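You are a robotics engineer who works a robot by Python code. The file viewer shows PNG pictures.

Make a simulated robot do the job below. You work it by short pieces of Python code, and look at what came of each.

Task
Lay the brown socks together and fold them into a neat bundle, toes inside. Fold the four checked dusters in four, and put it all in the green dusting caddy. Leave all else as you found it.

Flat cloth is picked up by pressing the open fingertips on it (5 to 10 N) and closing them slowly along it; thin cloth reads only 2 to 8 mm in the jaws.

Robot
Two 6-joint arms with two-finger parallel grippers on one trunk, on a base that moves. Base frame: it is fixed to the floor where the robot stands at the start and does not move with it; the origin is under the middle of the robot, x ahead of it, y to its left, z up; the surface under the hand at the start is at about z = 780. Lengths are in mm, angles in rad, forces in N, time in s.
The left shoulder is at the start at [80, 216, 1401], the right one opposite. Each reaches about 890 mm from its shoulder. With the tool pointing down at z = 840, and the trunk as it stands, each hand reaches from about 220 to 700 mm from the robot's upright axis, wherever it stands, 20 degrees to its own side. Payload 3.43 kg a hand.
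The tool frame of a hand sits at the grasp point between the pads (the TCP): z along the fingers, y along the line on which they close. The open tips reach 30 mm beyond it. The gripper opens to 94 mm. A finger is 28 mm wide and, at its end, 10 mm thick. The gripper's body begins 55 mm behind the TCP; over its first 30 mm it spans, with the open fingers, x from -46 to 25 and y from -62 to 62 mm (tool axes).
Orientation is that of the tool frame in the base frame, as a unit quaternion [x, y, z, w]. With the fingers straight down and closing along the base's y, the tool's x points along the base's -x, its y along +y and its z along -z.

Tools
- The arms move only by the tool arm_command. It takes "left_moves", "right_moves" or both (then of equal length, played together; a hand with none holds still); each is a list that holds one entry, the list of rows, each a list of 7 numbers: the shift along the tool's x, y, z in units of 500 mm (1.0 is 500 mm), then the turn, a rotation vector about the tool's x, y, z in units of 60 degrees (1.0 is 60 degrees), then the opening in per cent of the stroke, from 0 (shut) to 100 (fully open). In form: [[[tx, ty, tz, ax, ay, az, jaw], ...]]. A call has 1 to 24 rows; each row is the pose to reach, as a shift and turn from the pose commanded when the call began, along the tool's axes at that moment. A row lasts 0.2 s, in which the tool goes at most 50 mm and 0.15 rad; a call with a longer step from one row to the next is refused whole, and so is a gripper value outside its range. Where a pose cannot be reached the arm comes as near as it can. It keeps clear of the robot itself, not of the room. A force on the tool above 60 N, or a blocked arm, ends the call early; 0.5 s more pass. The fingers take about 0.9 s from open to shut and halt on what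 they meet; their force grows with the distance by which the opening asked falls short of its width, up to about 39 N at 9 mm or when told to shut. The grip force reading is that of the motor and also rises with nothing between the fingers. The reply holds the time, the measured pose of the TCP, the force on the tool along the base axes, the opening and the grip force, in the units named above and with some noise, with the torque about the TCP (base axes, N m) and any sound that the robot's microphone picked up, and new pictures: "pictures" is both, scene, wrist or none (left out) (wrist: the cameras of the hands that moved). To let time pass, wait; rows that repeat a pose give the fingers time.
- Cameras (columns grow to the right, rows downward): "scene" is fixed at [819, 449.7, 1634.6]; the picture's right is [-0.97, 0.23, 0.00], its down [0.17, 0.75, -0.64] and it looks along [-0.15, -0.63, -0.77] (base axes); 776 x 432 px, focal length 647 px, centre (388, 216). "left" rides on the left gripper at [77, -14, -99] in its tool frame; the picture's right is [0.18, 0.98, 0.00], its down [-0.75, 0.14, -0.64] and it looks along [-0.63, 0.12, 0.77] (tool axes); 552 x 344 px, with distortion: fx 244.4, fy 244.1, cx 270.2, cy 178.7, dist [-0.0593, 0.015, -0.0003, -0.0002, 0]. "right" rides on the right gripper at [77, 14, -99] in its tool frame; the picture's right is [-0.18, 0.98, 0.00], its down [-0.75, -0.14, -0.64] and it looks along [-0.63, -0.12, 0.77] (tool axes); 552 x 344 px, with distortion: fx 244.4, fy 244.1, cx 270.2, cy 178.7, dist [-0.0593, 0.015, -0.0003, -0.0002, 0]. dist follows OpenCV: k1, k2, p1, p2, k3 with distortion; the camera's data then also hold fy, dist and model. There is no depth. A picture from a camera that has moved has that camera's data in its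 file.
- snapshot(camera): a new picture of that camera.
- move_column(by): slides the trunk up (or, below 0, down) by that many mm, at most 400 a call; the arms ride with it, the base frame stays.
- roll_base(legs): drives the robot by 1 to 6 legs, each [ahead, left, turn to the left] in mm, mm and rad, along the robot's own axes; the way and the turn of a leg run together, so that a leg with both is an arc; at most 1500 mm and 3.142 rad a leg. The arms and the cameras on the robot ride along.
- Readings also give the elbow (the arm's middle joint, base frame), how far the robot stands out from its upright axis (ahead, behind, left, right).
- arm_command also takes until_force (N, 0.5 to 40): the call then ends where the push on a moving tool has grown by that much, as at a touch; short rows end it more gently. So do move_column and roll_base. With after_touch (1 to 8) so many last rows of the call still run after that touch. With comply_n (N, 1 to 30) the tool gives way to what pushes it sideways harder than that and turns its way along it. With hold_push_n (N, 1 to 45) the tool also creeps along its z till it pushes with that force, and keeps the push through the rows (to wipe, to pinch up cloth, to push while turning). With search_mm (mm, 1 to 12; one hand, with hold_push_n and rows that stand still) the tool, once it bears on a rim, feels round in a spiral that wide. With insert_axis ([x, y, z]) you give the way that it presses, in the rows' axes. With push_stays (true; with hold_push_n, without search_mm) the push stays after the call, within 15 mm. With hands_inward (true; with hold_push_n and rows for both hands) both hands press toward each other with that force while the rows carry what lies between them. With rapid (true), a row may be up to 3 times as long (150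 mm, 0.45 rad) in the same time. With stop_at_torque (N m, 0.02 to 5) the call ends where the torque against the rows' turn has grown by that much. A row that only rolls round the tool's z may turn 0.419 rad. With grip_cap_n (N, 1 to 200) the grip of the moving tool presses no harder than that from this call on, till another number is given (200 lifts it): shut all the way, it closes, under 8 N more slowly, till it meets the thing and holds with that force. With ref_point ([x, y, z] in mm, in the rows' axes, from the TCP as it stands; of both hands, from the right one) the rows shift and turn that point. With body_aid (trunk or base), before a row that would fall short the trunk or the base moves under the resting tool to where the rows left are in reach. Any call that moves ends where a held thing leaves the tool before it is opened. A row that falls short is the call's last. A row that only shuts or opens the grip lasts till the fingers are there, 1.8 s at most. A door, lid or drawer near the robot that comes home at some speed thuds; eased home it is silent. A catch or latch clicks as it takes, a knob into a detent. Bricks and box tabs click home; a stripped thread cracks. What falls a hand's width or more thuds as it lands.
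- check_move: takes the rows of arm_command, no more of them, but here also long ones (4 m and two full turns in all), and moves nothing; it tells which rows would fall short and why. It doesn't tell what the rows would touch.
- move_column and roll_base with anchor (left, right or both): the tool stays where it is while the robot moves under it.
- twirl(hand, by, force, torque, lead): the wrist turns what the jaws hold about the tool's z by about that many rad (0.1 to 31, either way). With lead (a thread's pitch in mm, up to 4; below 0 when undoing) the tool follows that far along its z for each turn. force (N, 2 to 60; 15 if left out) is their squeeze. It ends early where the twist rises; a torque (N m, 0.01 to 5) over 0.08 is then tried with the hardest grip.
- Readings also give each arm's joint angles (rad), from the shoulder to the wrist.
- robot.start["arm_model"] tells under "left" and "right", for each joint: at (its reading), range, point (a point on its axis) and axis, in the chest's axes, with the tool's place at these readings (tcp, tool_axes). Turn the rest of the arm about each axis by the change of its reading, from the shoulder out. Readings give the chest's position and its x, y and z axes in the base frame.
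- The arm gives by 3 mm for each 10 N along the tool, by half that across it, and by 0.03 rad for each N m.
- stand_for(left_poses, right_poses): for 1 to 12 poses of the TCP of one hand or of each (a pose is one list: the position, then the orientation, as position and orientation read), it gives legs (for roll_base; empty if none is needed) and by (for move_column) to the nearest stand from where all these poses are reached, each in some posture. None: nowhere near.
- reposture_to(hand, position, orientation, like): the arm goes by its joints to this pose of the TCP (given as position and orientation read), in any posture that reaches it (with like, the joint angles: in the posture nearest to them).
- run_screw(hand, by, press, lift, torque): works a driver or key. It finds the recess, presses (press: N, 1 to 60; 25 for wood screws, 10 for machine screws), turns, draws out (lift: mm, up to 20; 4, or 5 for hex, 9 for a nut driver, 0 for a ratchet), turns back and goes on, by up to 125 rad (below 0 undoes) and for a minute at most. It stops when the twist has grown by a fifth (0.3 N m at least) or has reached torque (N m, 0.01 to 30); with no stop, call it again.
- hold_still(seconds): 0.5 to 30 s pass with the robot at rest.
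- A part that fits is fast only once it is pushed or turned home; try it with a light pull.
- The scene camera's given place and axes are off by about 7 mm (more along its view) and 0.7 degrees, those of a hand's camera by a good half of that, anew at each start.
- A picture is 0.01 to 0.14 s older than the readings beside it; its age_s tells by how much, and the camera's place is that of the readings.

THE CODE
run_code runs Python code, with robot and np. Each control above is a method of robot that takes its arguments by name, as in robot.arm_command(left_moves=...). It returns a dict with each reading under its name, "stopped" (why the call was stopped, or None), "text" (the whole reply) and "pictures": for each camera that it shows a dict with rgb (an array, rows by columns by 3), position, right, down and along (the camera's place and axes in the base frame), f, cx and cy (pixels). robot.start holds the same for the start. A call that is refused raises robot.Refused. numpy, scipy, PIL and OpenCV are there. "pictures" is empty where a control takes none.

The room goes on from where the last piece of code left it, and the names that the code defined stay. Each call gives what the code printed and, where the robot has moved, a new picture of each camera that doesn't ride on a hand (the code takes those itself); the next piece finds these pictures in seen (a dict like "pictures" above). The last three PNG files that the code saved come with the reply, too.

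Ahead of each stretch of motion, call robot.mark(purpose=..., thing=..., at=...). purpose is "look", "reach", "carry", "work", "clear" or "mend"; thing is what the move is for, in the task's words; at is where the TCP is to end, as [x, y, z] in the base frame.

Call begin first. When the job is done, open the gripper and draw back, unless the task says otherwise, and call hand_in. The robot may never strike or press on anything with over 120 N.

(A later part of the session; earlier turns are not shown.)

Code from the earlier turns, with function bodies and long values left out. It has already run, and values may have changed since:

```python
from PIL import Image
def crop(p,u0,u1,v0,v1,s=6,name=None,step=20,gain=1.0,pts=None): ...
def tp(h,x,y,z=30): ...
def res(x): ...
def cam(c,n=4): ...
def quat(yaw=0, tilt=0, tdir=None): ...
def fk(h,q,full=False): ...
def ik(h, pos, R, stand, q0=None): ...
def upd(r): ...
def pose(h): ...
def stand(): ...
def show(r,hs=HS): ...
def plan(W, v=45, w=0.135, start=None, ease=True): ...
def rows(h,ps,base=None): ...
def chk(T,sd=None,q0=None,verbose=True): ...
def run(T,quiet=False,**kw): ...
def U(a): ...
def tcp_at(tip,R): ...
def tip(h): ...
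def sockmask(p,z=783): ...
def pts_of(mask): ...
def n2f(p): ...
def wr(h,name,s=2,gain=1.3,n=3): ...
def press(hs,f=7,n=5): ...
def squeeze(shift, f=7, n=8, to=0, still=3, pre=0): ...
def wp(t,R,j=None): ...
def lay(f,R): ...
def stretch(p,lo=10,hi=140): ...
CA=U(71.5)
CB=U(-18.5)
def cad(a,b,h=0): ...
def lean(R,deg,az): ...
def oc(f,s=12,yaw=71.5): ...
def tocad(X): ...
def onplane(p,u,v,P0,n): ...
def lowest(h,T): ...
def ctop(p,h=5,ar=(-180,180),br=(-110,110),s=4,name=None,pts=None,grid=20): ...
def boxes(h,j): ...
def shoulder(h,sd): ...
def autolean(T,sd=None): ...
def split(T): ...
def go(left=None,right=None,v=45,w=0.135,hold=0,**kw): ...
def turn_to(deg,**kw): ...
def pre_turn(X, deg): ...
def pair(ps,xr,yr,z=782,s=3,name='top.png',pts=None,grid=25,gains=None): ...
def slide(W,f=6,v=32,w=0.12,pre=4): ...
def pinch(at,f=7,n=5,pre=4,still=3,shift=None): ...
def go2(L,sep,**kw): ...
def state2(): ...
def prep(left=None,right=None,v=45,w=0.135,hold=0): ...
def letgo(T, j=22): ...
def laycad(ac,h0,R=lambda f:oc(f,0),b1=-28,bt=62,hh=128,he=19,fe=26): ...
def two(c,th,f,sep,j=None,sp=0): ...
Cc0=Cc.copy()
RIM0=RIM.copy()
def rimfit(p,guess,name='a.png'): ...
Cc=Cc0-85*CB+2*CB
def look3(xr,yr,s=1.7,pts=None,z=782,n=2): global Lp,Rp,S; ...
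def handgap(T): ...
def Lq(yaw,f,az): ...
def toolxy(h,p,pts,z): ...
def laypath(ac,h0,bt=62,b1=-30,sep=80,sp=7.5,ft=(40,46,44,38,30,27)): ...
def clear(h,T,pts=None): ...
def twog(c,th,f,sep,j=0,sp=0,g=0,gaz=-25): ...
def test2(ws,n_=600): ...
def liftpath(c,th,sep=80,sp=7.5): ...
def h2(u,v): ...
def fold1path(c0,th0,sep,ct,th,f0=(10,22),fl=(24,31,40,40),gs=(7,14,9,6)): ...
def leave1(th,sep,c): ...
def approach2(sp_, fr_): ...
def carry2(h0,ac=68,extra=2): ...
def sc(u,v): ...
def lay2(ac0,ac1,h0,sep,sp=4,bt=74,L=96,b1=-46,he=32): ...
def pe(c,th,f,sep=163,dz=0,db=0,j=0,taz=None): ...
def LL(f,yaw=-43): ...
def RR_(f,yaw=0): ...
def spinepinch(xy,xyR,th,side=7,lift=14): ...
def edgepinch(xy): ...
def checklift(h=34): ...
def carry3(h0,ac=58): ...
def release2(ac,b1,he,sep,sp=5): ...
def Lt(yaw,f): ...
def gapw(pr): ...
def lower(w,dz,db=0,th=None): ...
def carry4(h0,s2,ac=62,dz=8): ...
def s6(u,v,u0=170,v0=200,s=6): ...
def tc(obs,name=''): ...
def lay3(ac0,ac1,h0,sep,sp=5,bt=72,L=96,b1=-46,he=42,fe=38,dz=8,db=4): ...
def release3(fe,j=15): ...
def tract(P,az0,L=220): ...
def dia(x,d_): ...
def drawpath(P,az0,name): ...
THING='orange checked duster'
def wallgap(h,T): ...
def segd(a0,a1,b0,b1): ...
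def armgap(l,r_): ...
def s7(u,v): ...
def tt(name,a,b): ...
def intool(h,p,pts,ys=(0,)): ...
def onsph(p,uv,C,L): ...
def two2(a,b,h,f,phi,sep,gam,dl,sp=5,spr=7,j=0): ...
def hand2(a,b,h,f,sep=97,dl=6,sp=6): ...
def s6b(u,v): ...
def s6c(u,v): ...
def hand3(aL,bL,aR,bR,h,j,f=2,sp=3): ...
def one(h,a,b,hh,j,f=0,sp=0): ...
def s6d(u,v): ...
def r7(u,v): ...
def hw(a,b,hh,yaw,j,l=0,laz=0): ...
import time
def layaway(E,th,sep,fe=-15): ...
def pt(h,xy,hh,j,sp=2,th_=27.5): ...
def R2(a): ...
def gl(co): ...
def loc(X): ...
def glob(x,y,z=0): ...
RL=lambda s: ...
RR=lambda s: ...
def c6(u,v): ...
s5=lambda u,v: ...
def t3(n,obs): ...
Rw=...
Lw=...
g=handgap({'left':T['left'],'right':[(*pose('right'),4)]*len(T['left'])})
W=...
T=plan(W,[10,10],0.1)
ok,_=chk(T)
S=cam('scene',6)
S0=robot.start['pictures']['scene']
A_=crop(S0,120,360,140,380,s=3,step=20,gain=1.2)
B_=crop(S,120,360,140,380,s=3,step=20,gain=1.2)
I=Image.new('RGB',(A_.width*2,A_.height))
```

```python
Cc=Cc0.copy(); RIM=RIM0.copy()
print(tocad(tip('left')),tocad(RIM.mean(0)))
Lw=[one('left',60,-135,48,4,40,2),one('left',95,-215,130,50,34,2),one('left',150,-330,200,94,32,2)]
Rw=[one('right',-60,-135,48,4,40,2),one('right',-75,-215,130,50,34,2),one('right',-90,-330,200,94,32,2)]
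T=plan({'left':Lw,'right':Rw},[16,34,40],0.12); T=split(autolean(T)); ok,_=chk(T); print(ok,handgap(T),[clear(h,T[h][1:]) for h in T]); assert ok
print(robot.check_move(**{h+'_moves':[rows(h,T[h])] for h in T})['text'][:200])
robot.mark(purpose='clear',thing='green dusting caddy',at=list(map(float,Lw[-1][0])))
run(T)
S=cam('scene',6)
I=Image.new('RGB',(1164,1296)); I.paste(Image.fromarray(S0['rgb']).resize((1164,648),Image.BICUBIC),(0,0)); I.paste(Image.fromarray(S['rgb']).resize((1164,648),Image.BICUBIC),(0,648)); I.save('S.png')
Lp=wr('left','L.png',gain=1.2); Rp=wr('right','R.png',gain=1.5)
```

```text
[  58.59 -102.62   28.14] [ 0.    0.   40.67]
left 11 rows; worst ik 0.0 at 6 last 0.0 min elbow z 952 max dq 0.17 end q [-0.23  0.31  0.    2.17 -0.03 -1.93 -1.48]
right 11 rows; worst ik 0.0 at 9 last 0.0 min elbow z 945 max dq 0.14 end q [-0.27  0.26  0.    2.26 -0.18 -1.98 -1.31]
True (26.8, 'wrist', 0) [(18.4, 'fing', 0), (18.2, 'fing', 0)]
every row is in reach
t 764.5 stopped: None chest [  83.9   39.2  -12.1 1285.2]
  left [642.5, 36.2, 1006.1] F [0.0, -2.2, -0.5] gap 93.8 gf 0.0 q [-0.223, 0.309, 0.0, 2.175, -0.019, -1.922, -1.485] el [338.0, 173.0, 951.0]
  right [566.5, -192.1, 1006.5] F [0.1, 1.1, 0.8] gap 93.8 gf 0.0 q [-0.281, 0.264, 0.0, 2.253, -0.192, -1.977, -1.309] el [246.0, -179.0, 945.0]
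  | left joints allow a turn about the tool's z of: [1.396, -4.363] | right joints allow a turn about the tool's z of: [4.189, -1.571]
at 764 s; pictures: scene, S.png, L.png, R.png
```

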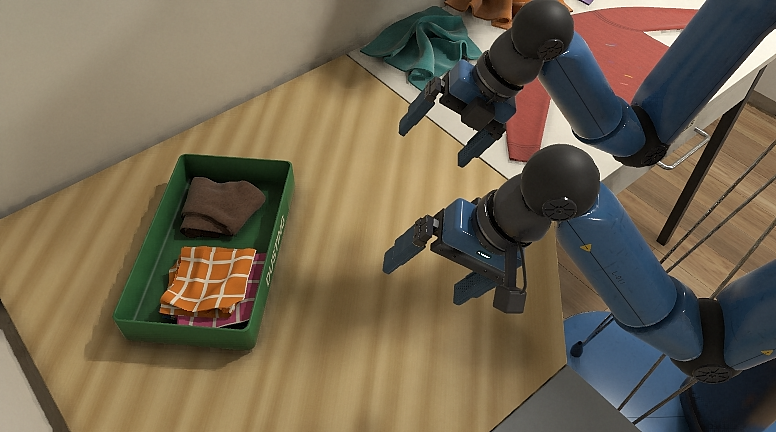

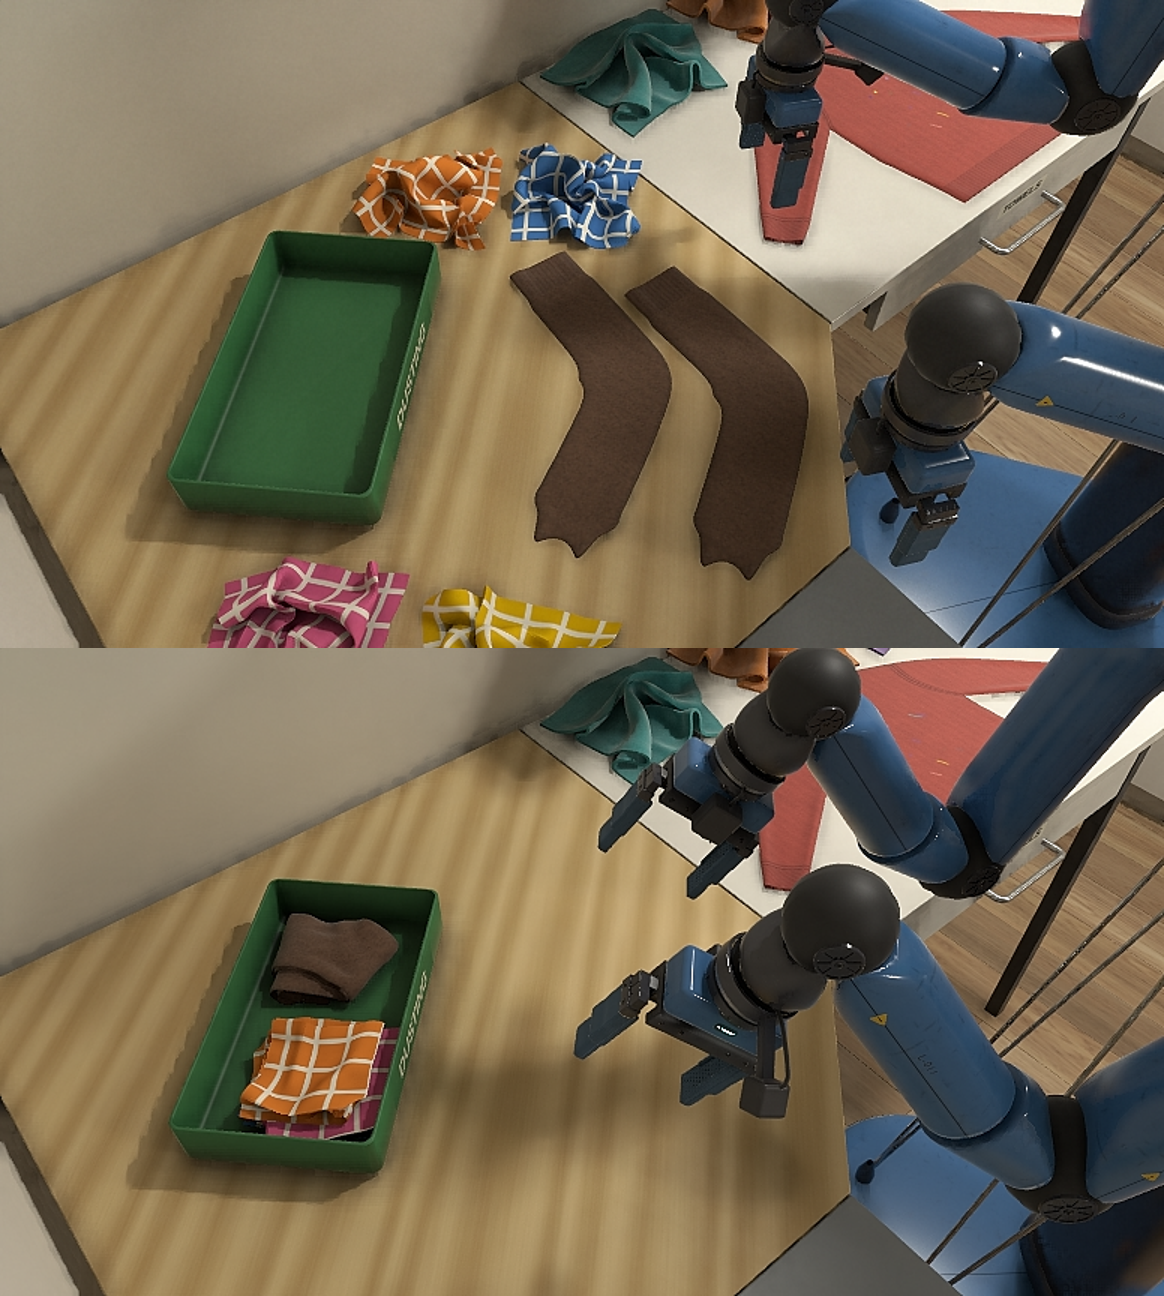

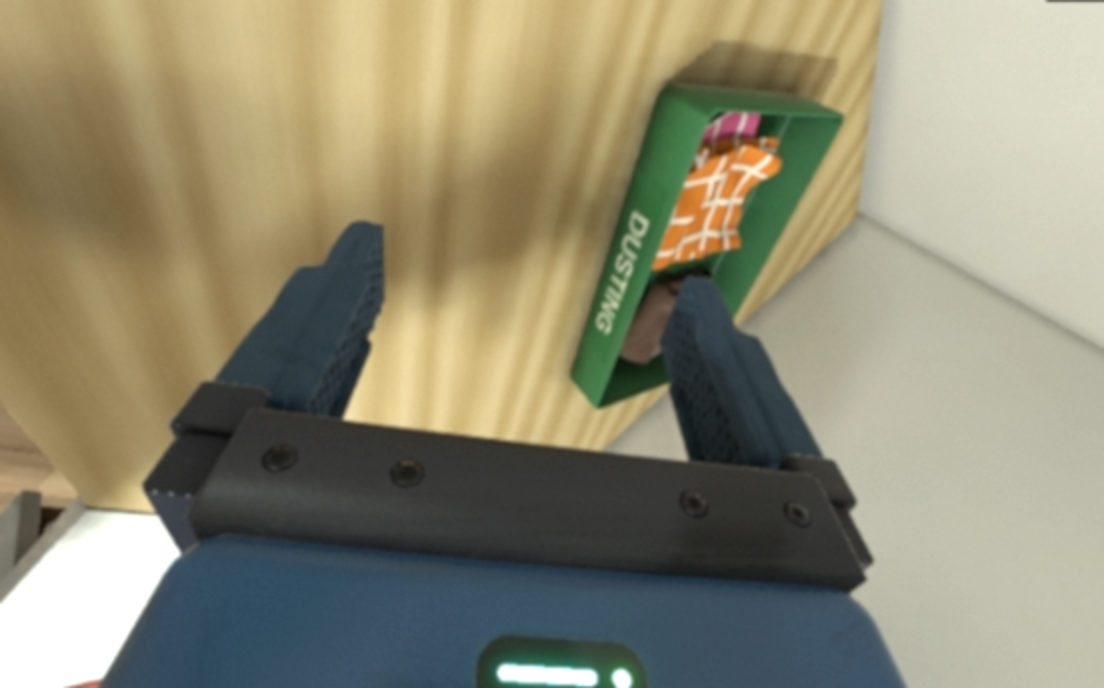

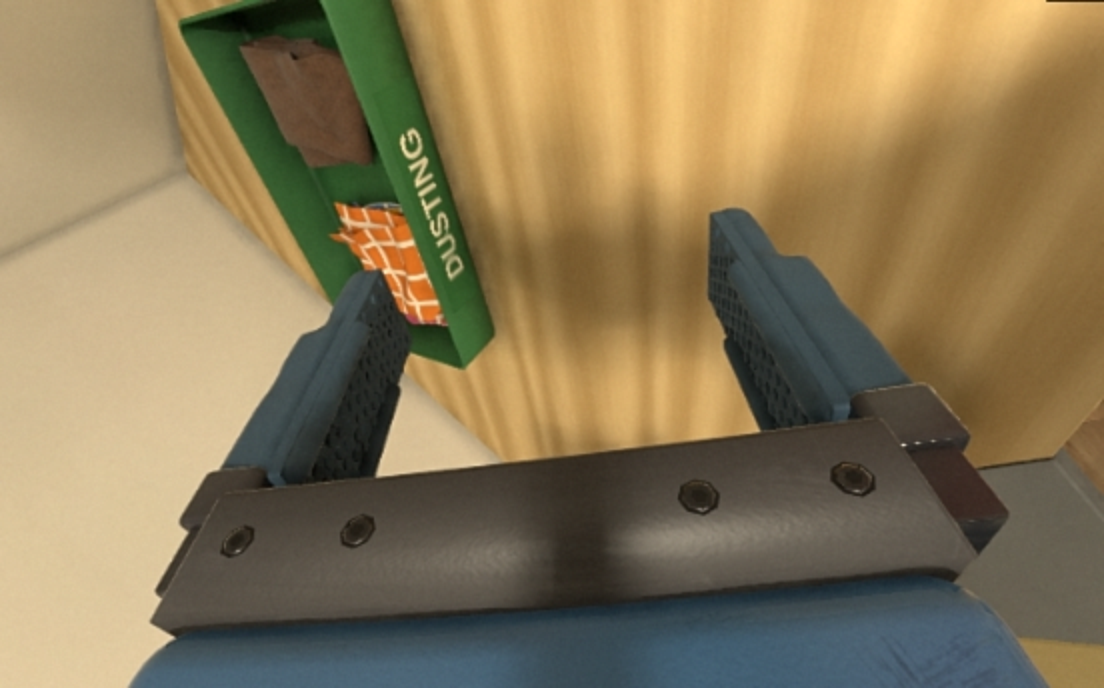

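```python
S1=S; time.sleep(2); S=cam('scene',8); Lp=cam('left',5); Rp=cam('right',5)
print(np.abs(S['rgb'][170:330,150:270].astype(float)-S1['rgb'][170:330,150:270]).mean())
crop(S,105,305,145,355,s=5,name='S.png',gain=1.3,step=0); crop(Lp,300,430,35,195,s=6,name='L.png',gain=1.2,step=0); crop(Rp,100,250,5,185,s=6,name='R.png',gain=1.6,step=0)
```

```text
0.4149479166666667
at 764 s; pictures: S.png, L.png, R.png
```

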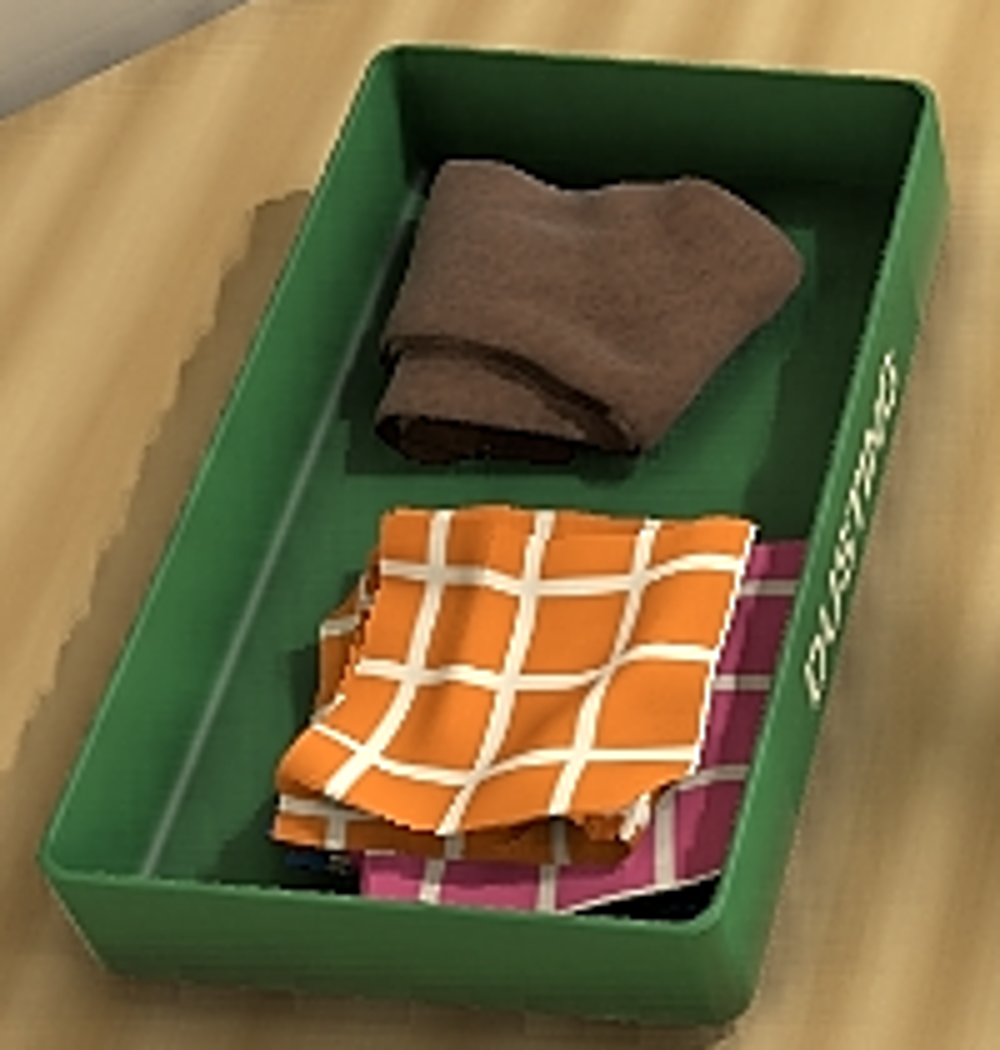

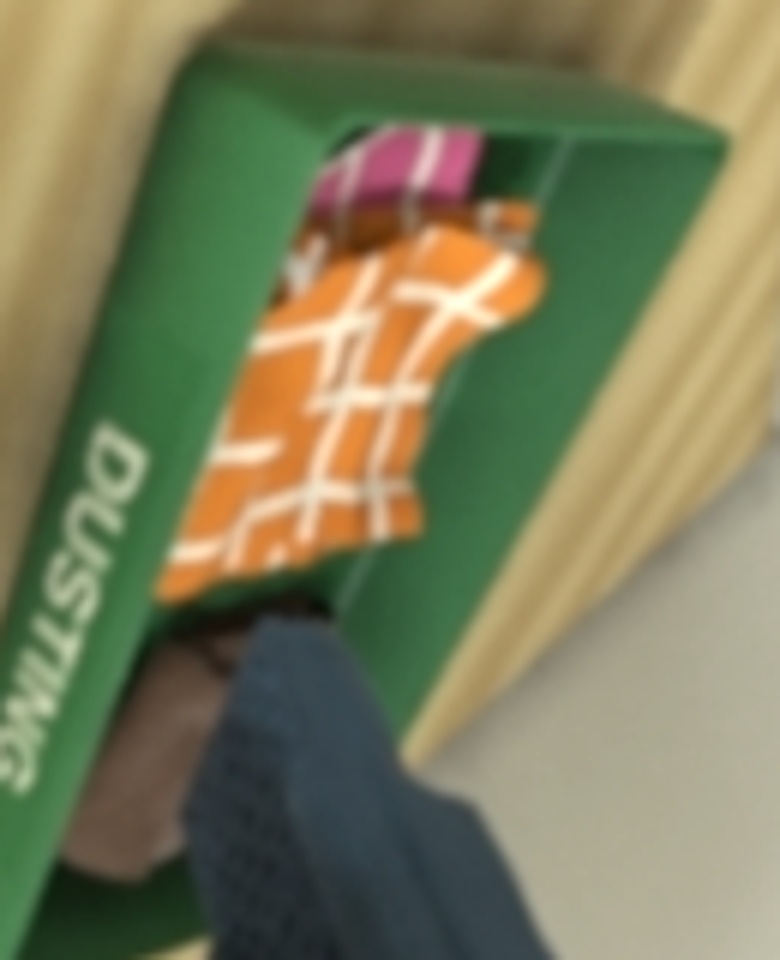

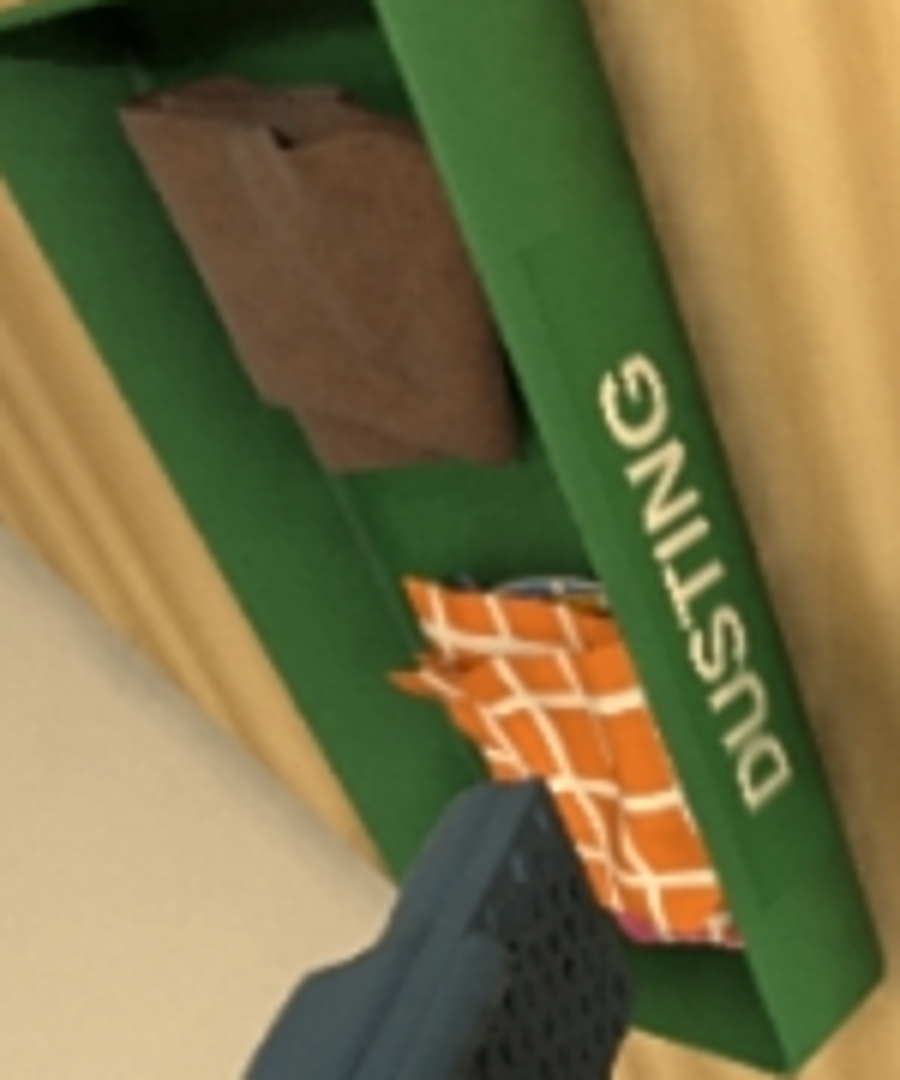

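Request:
hand_in()

```text
Handed in.
```

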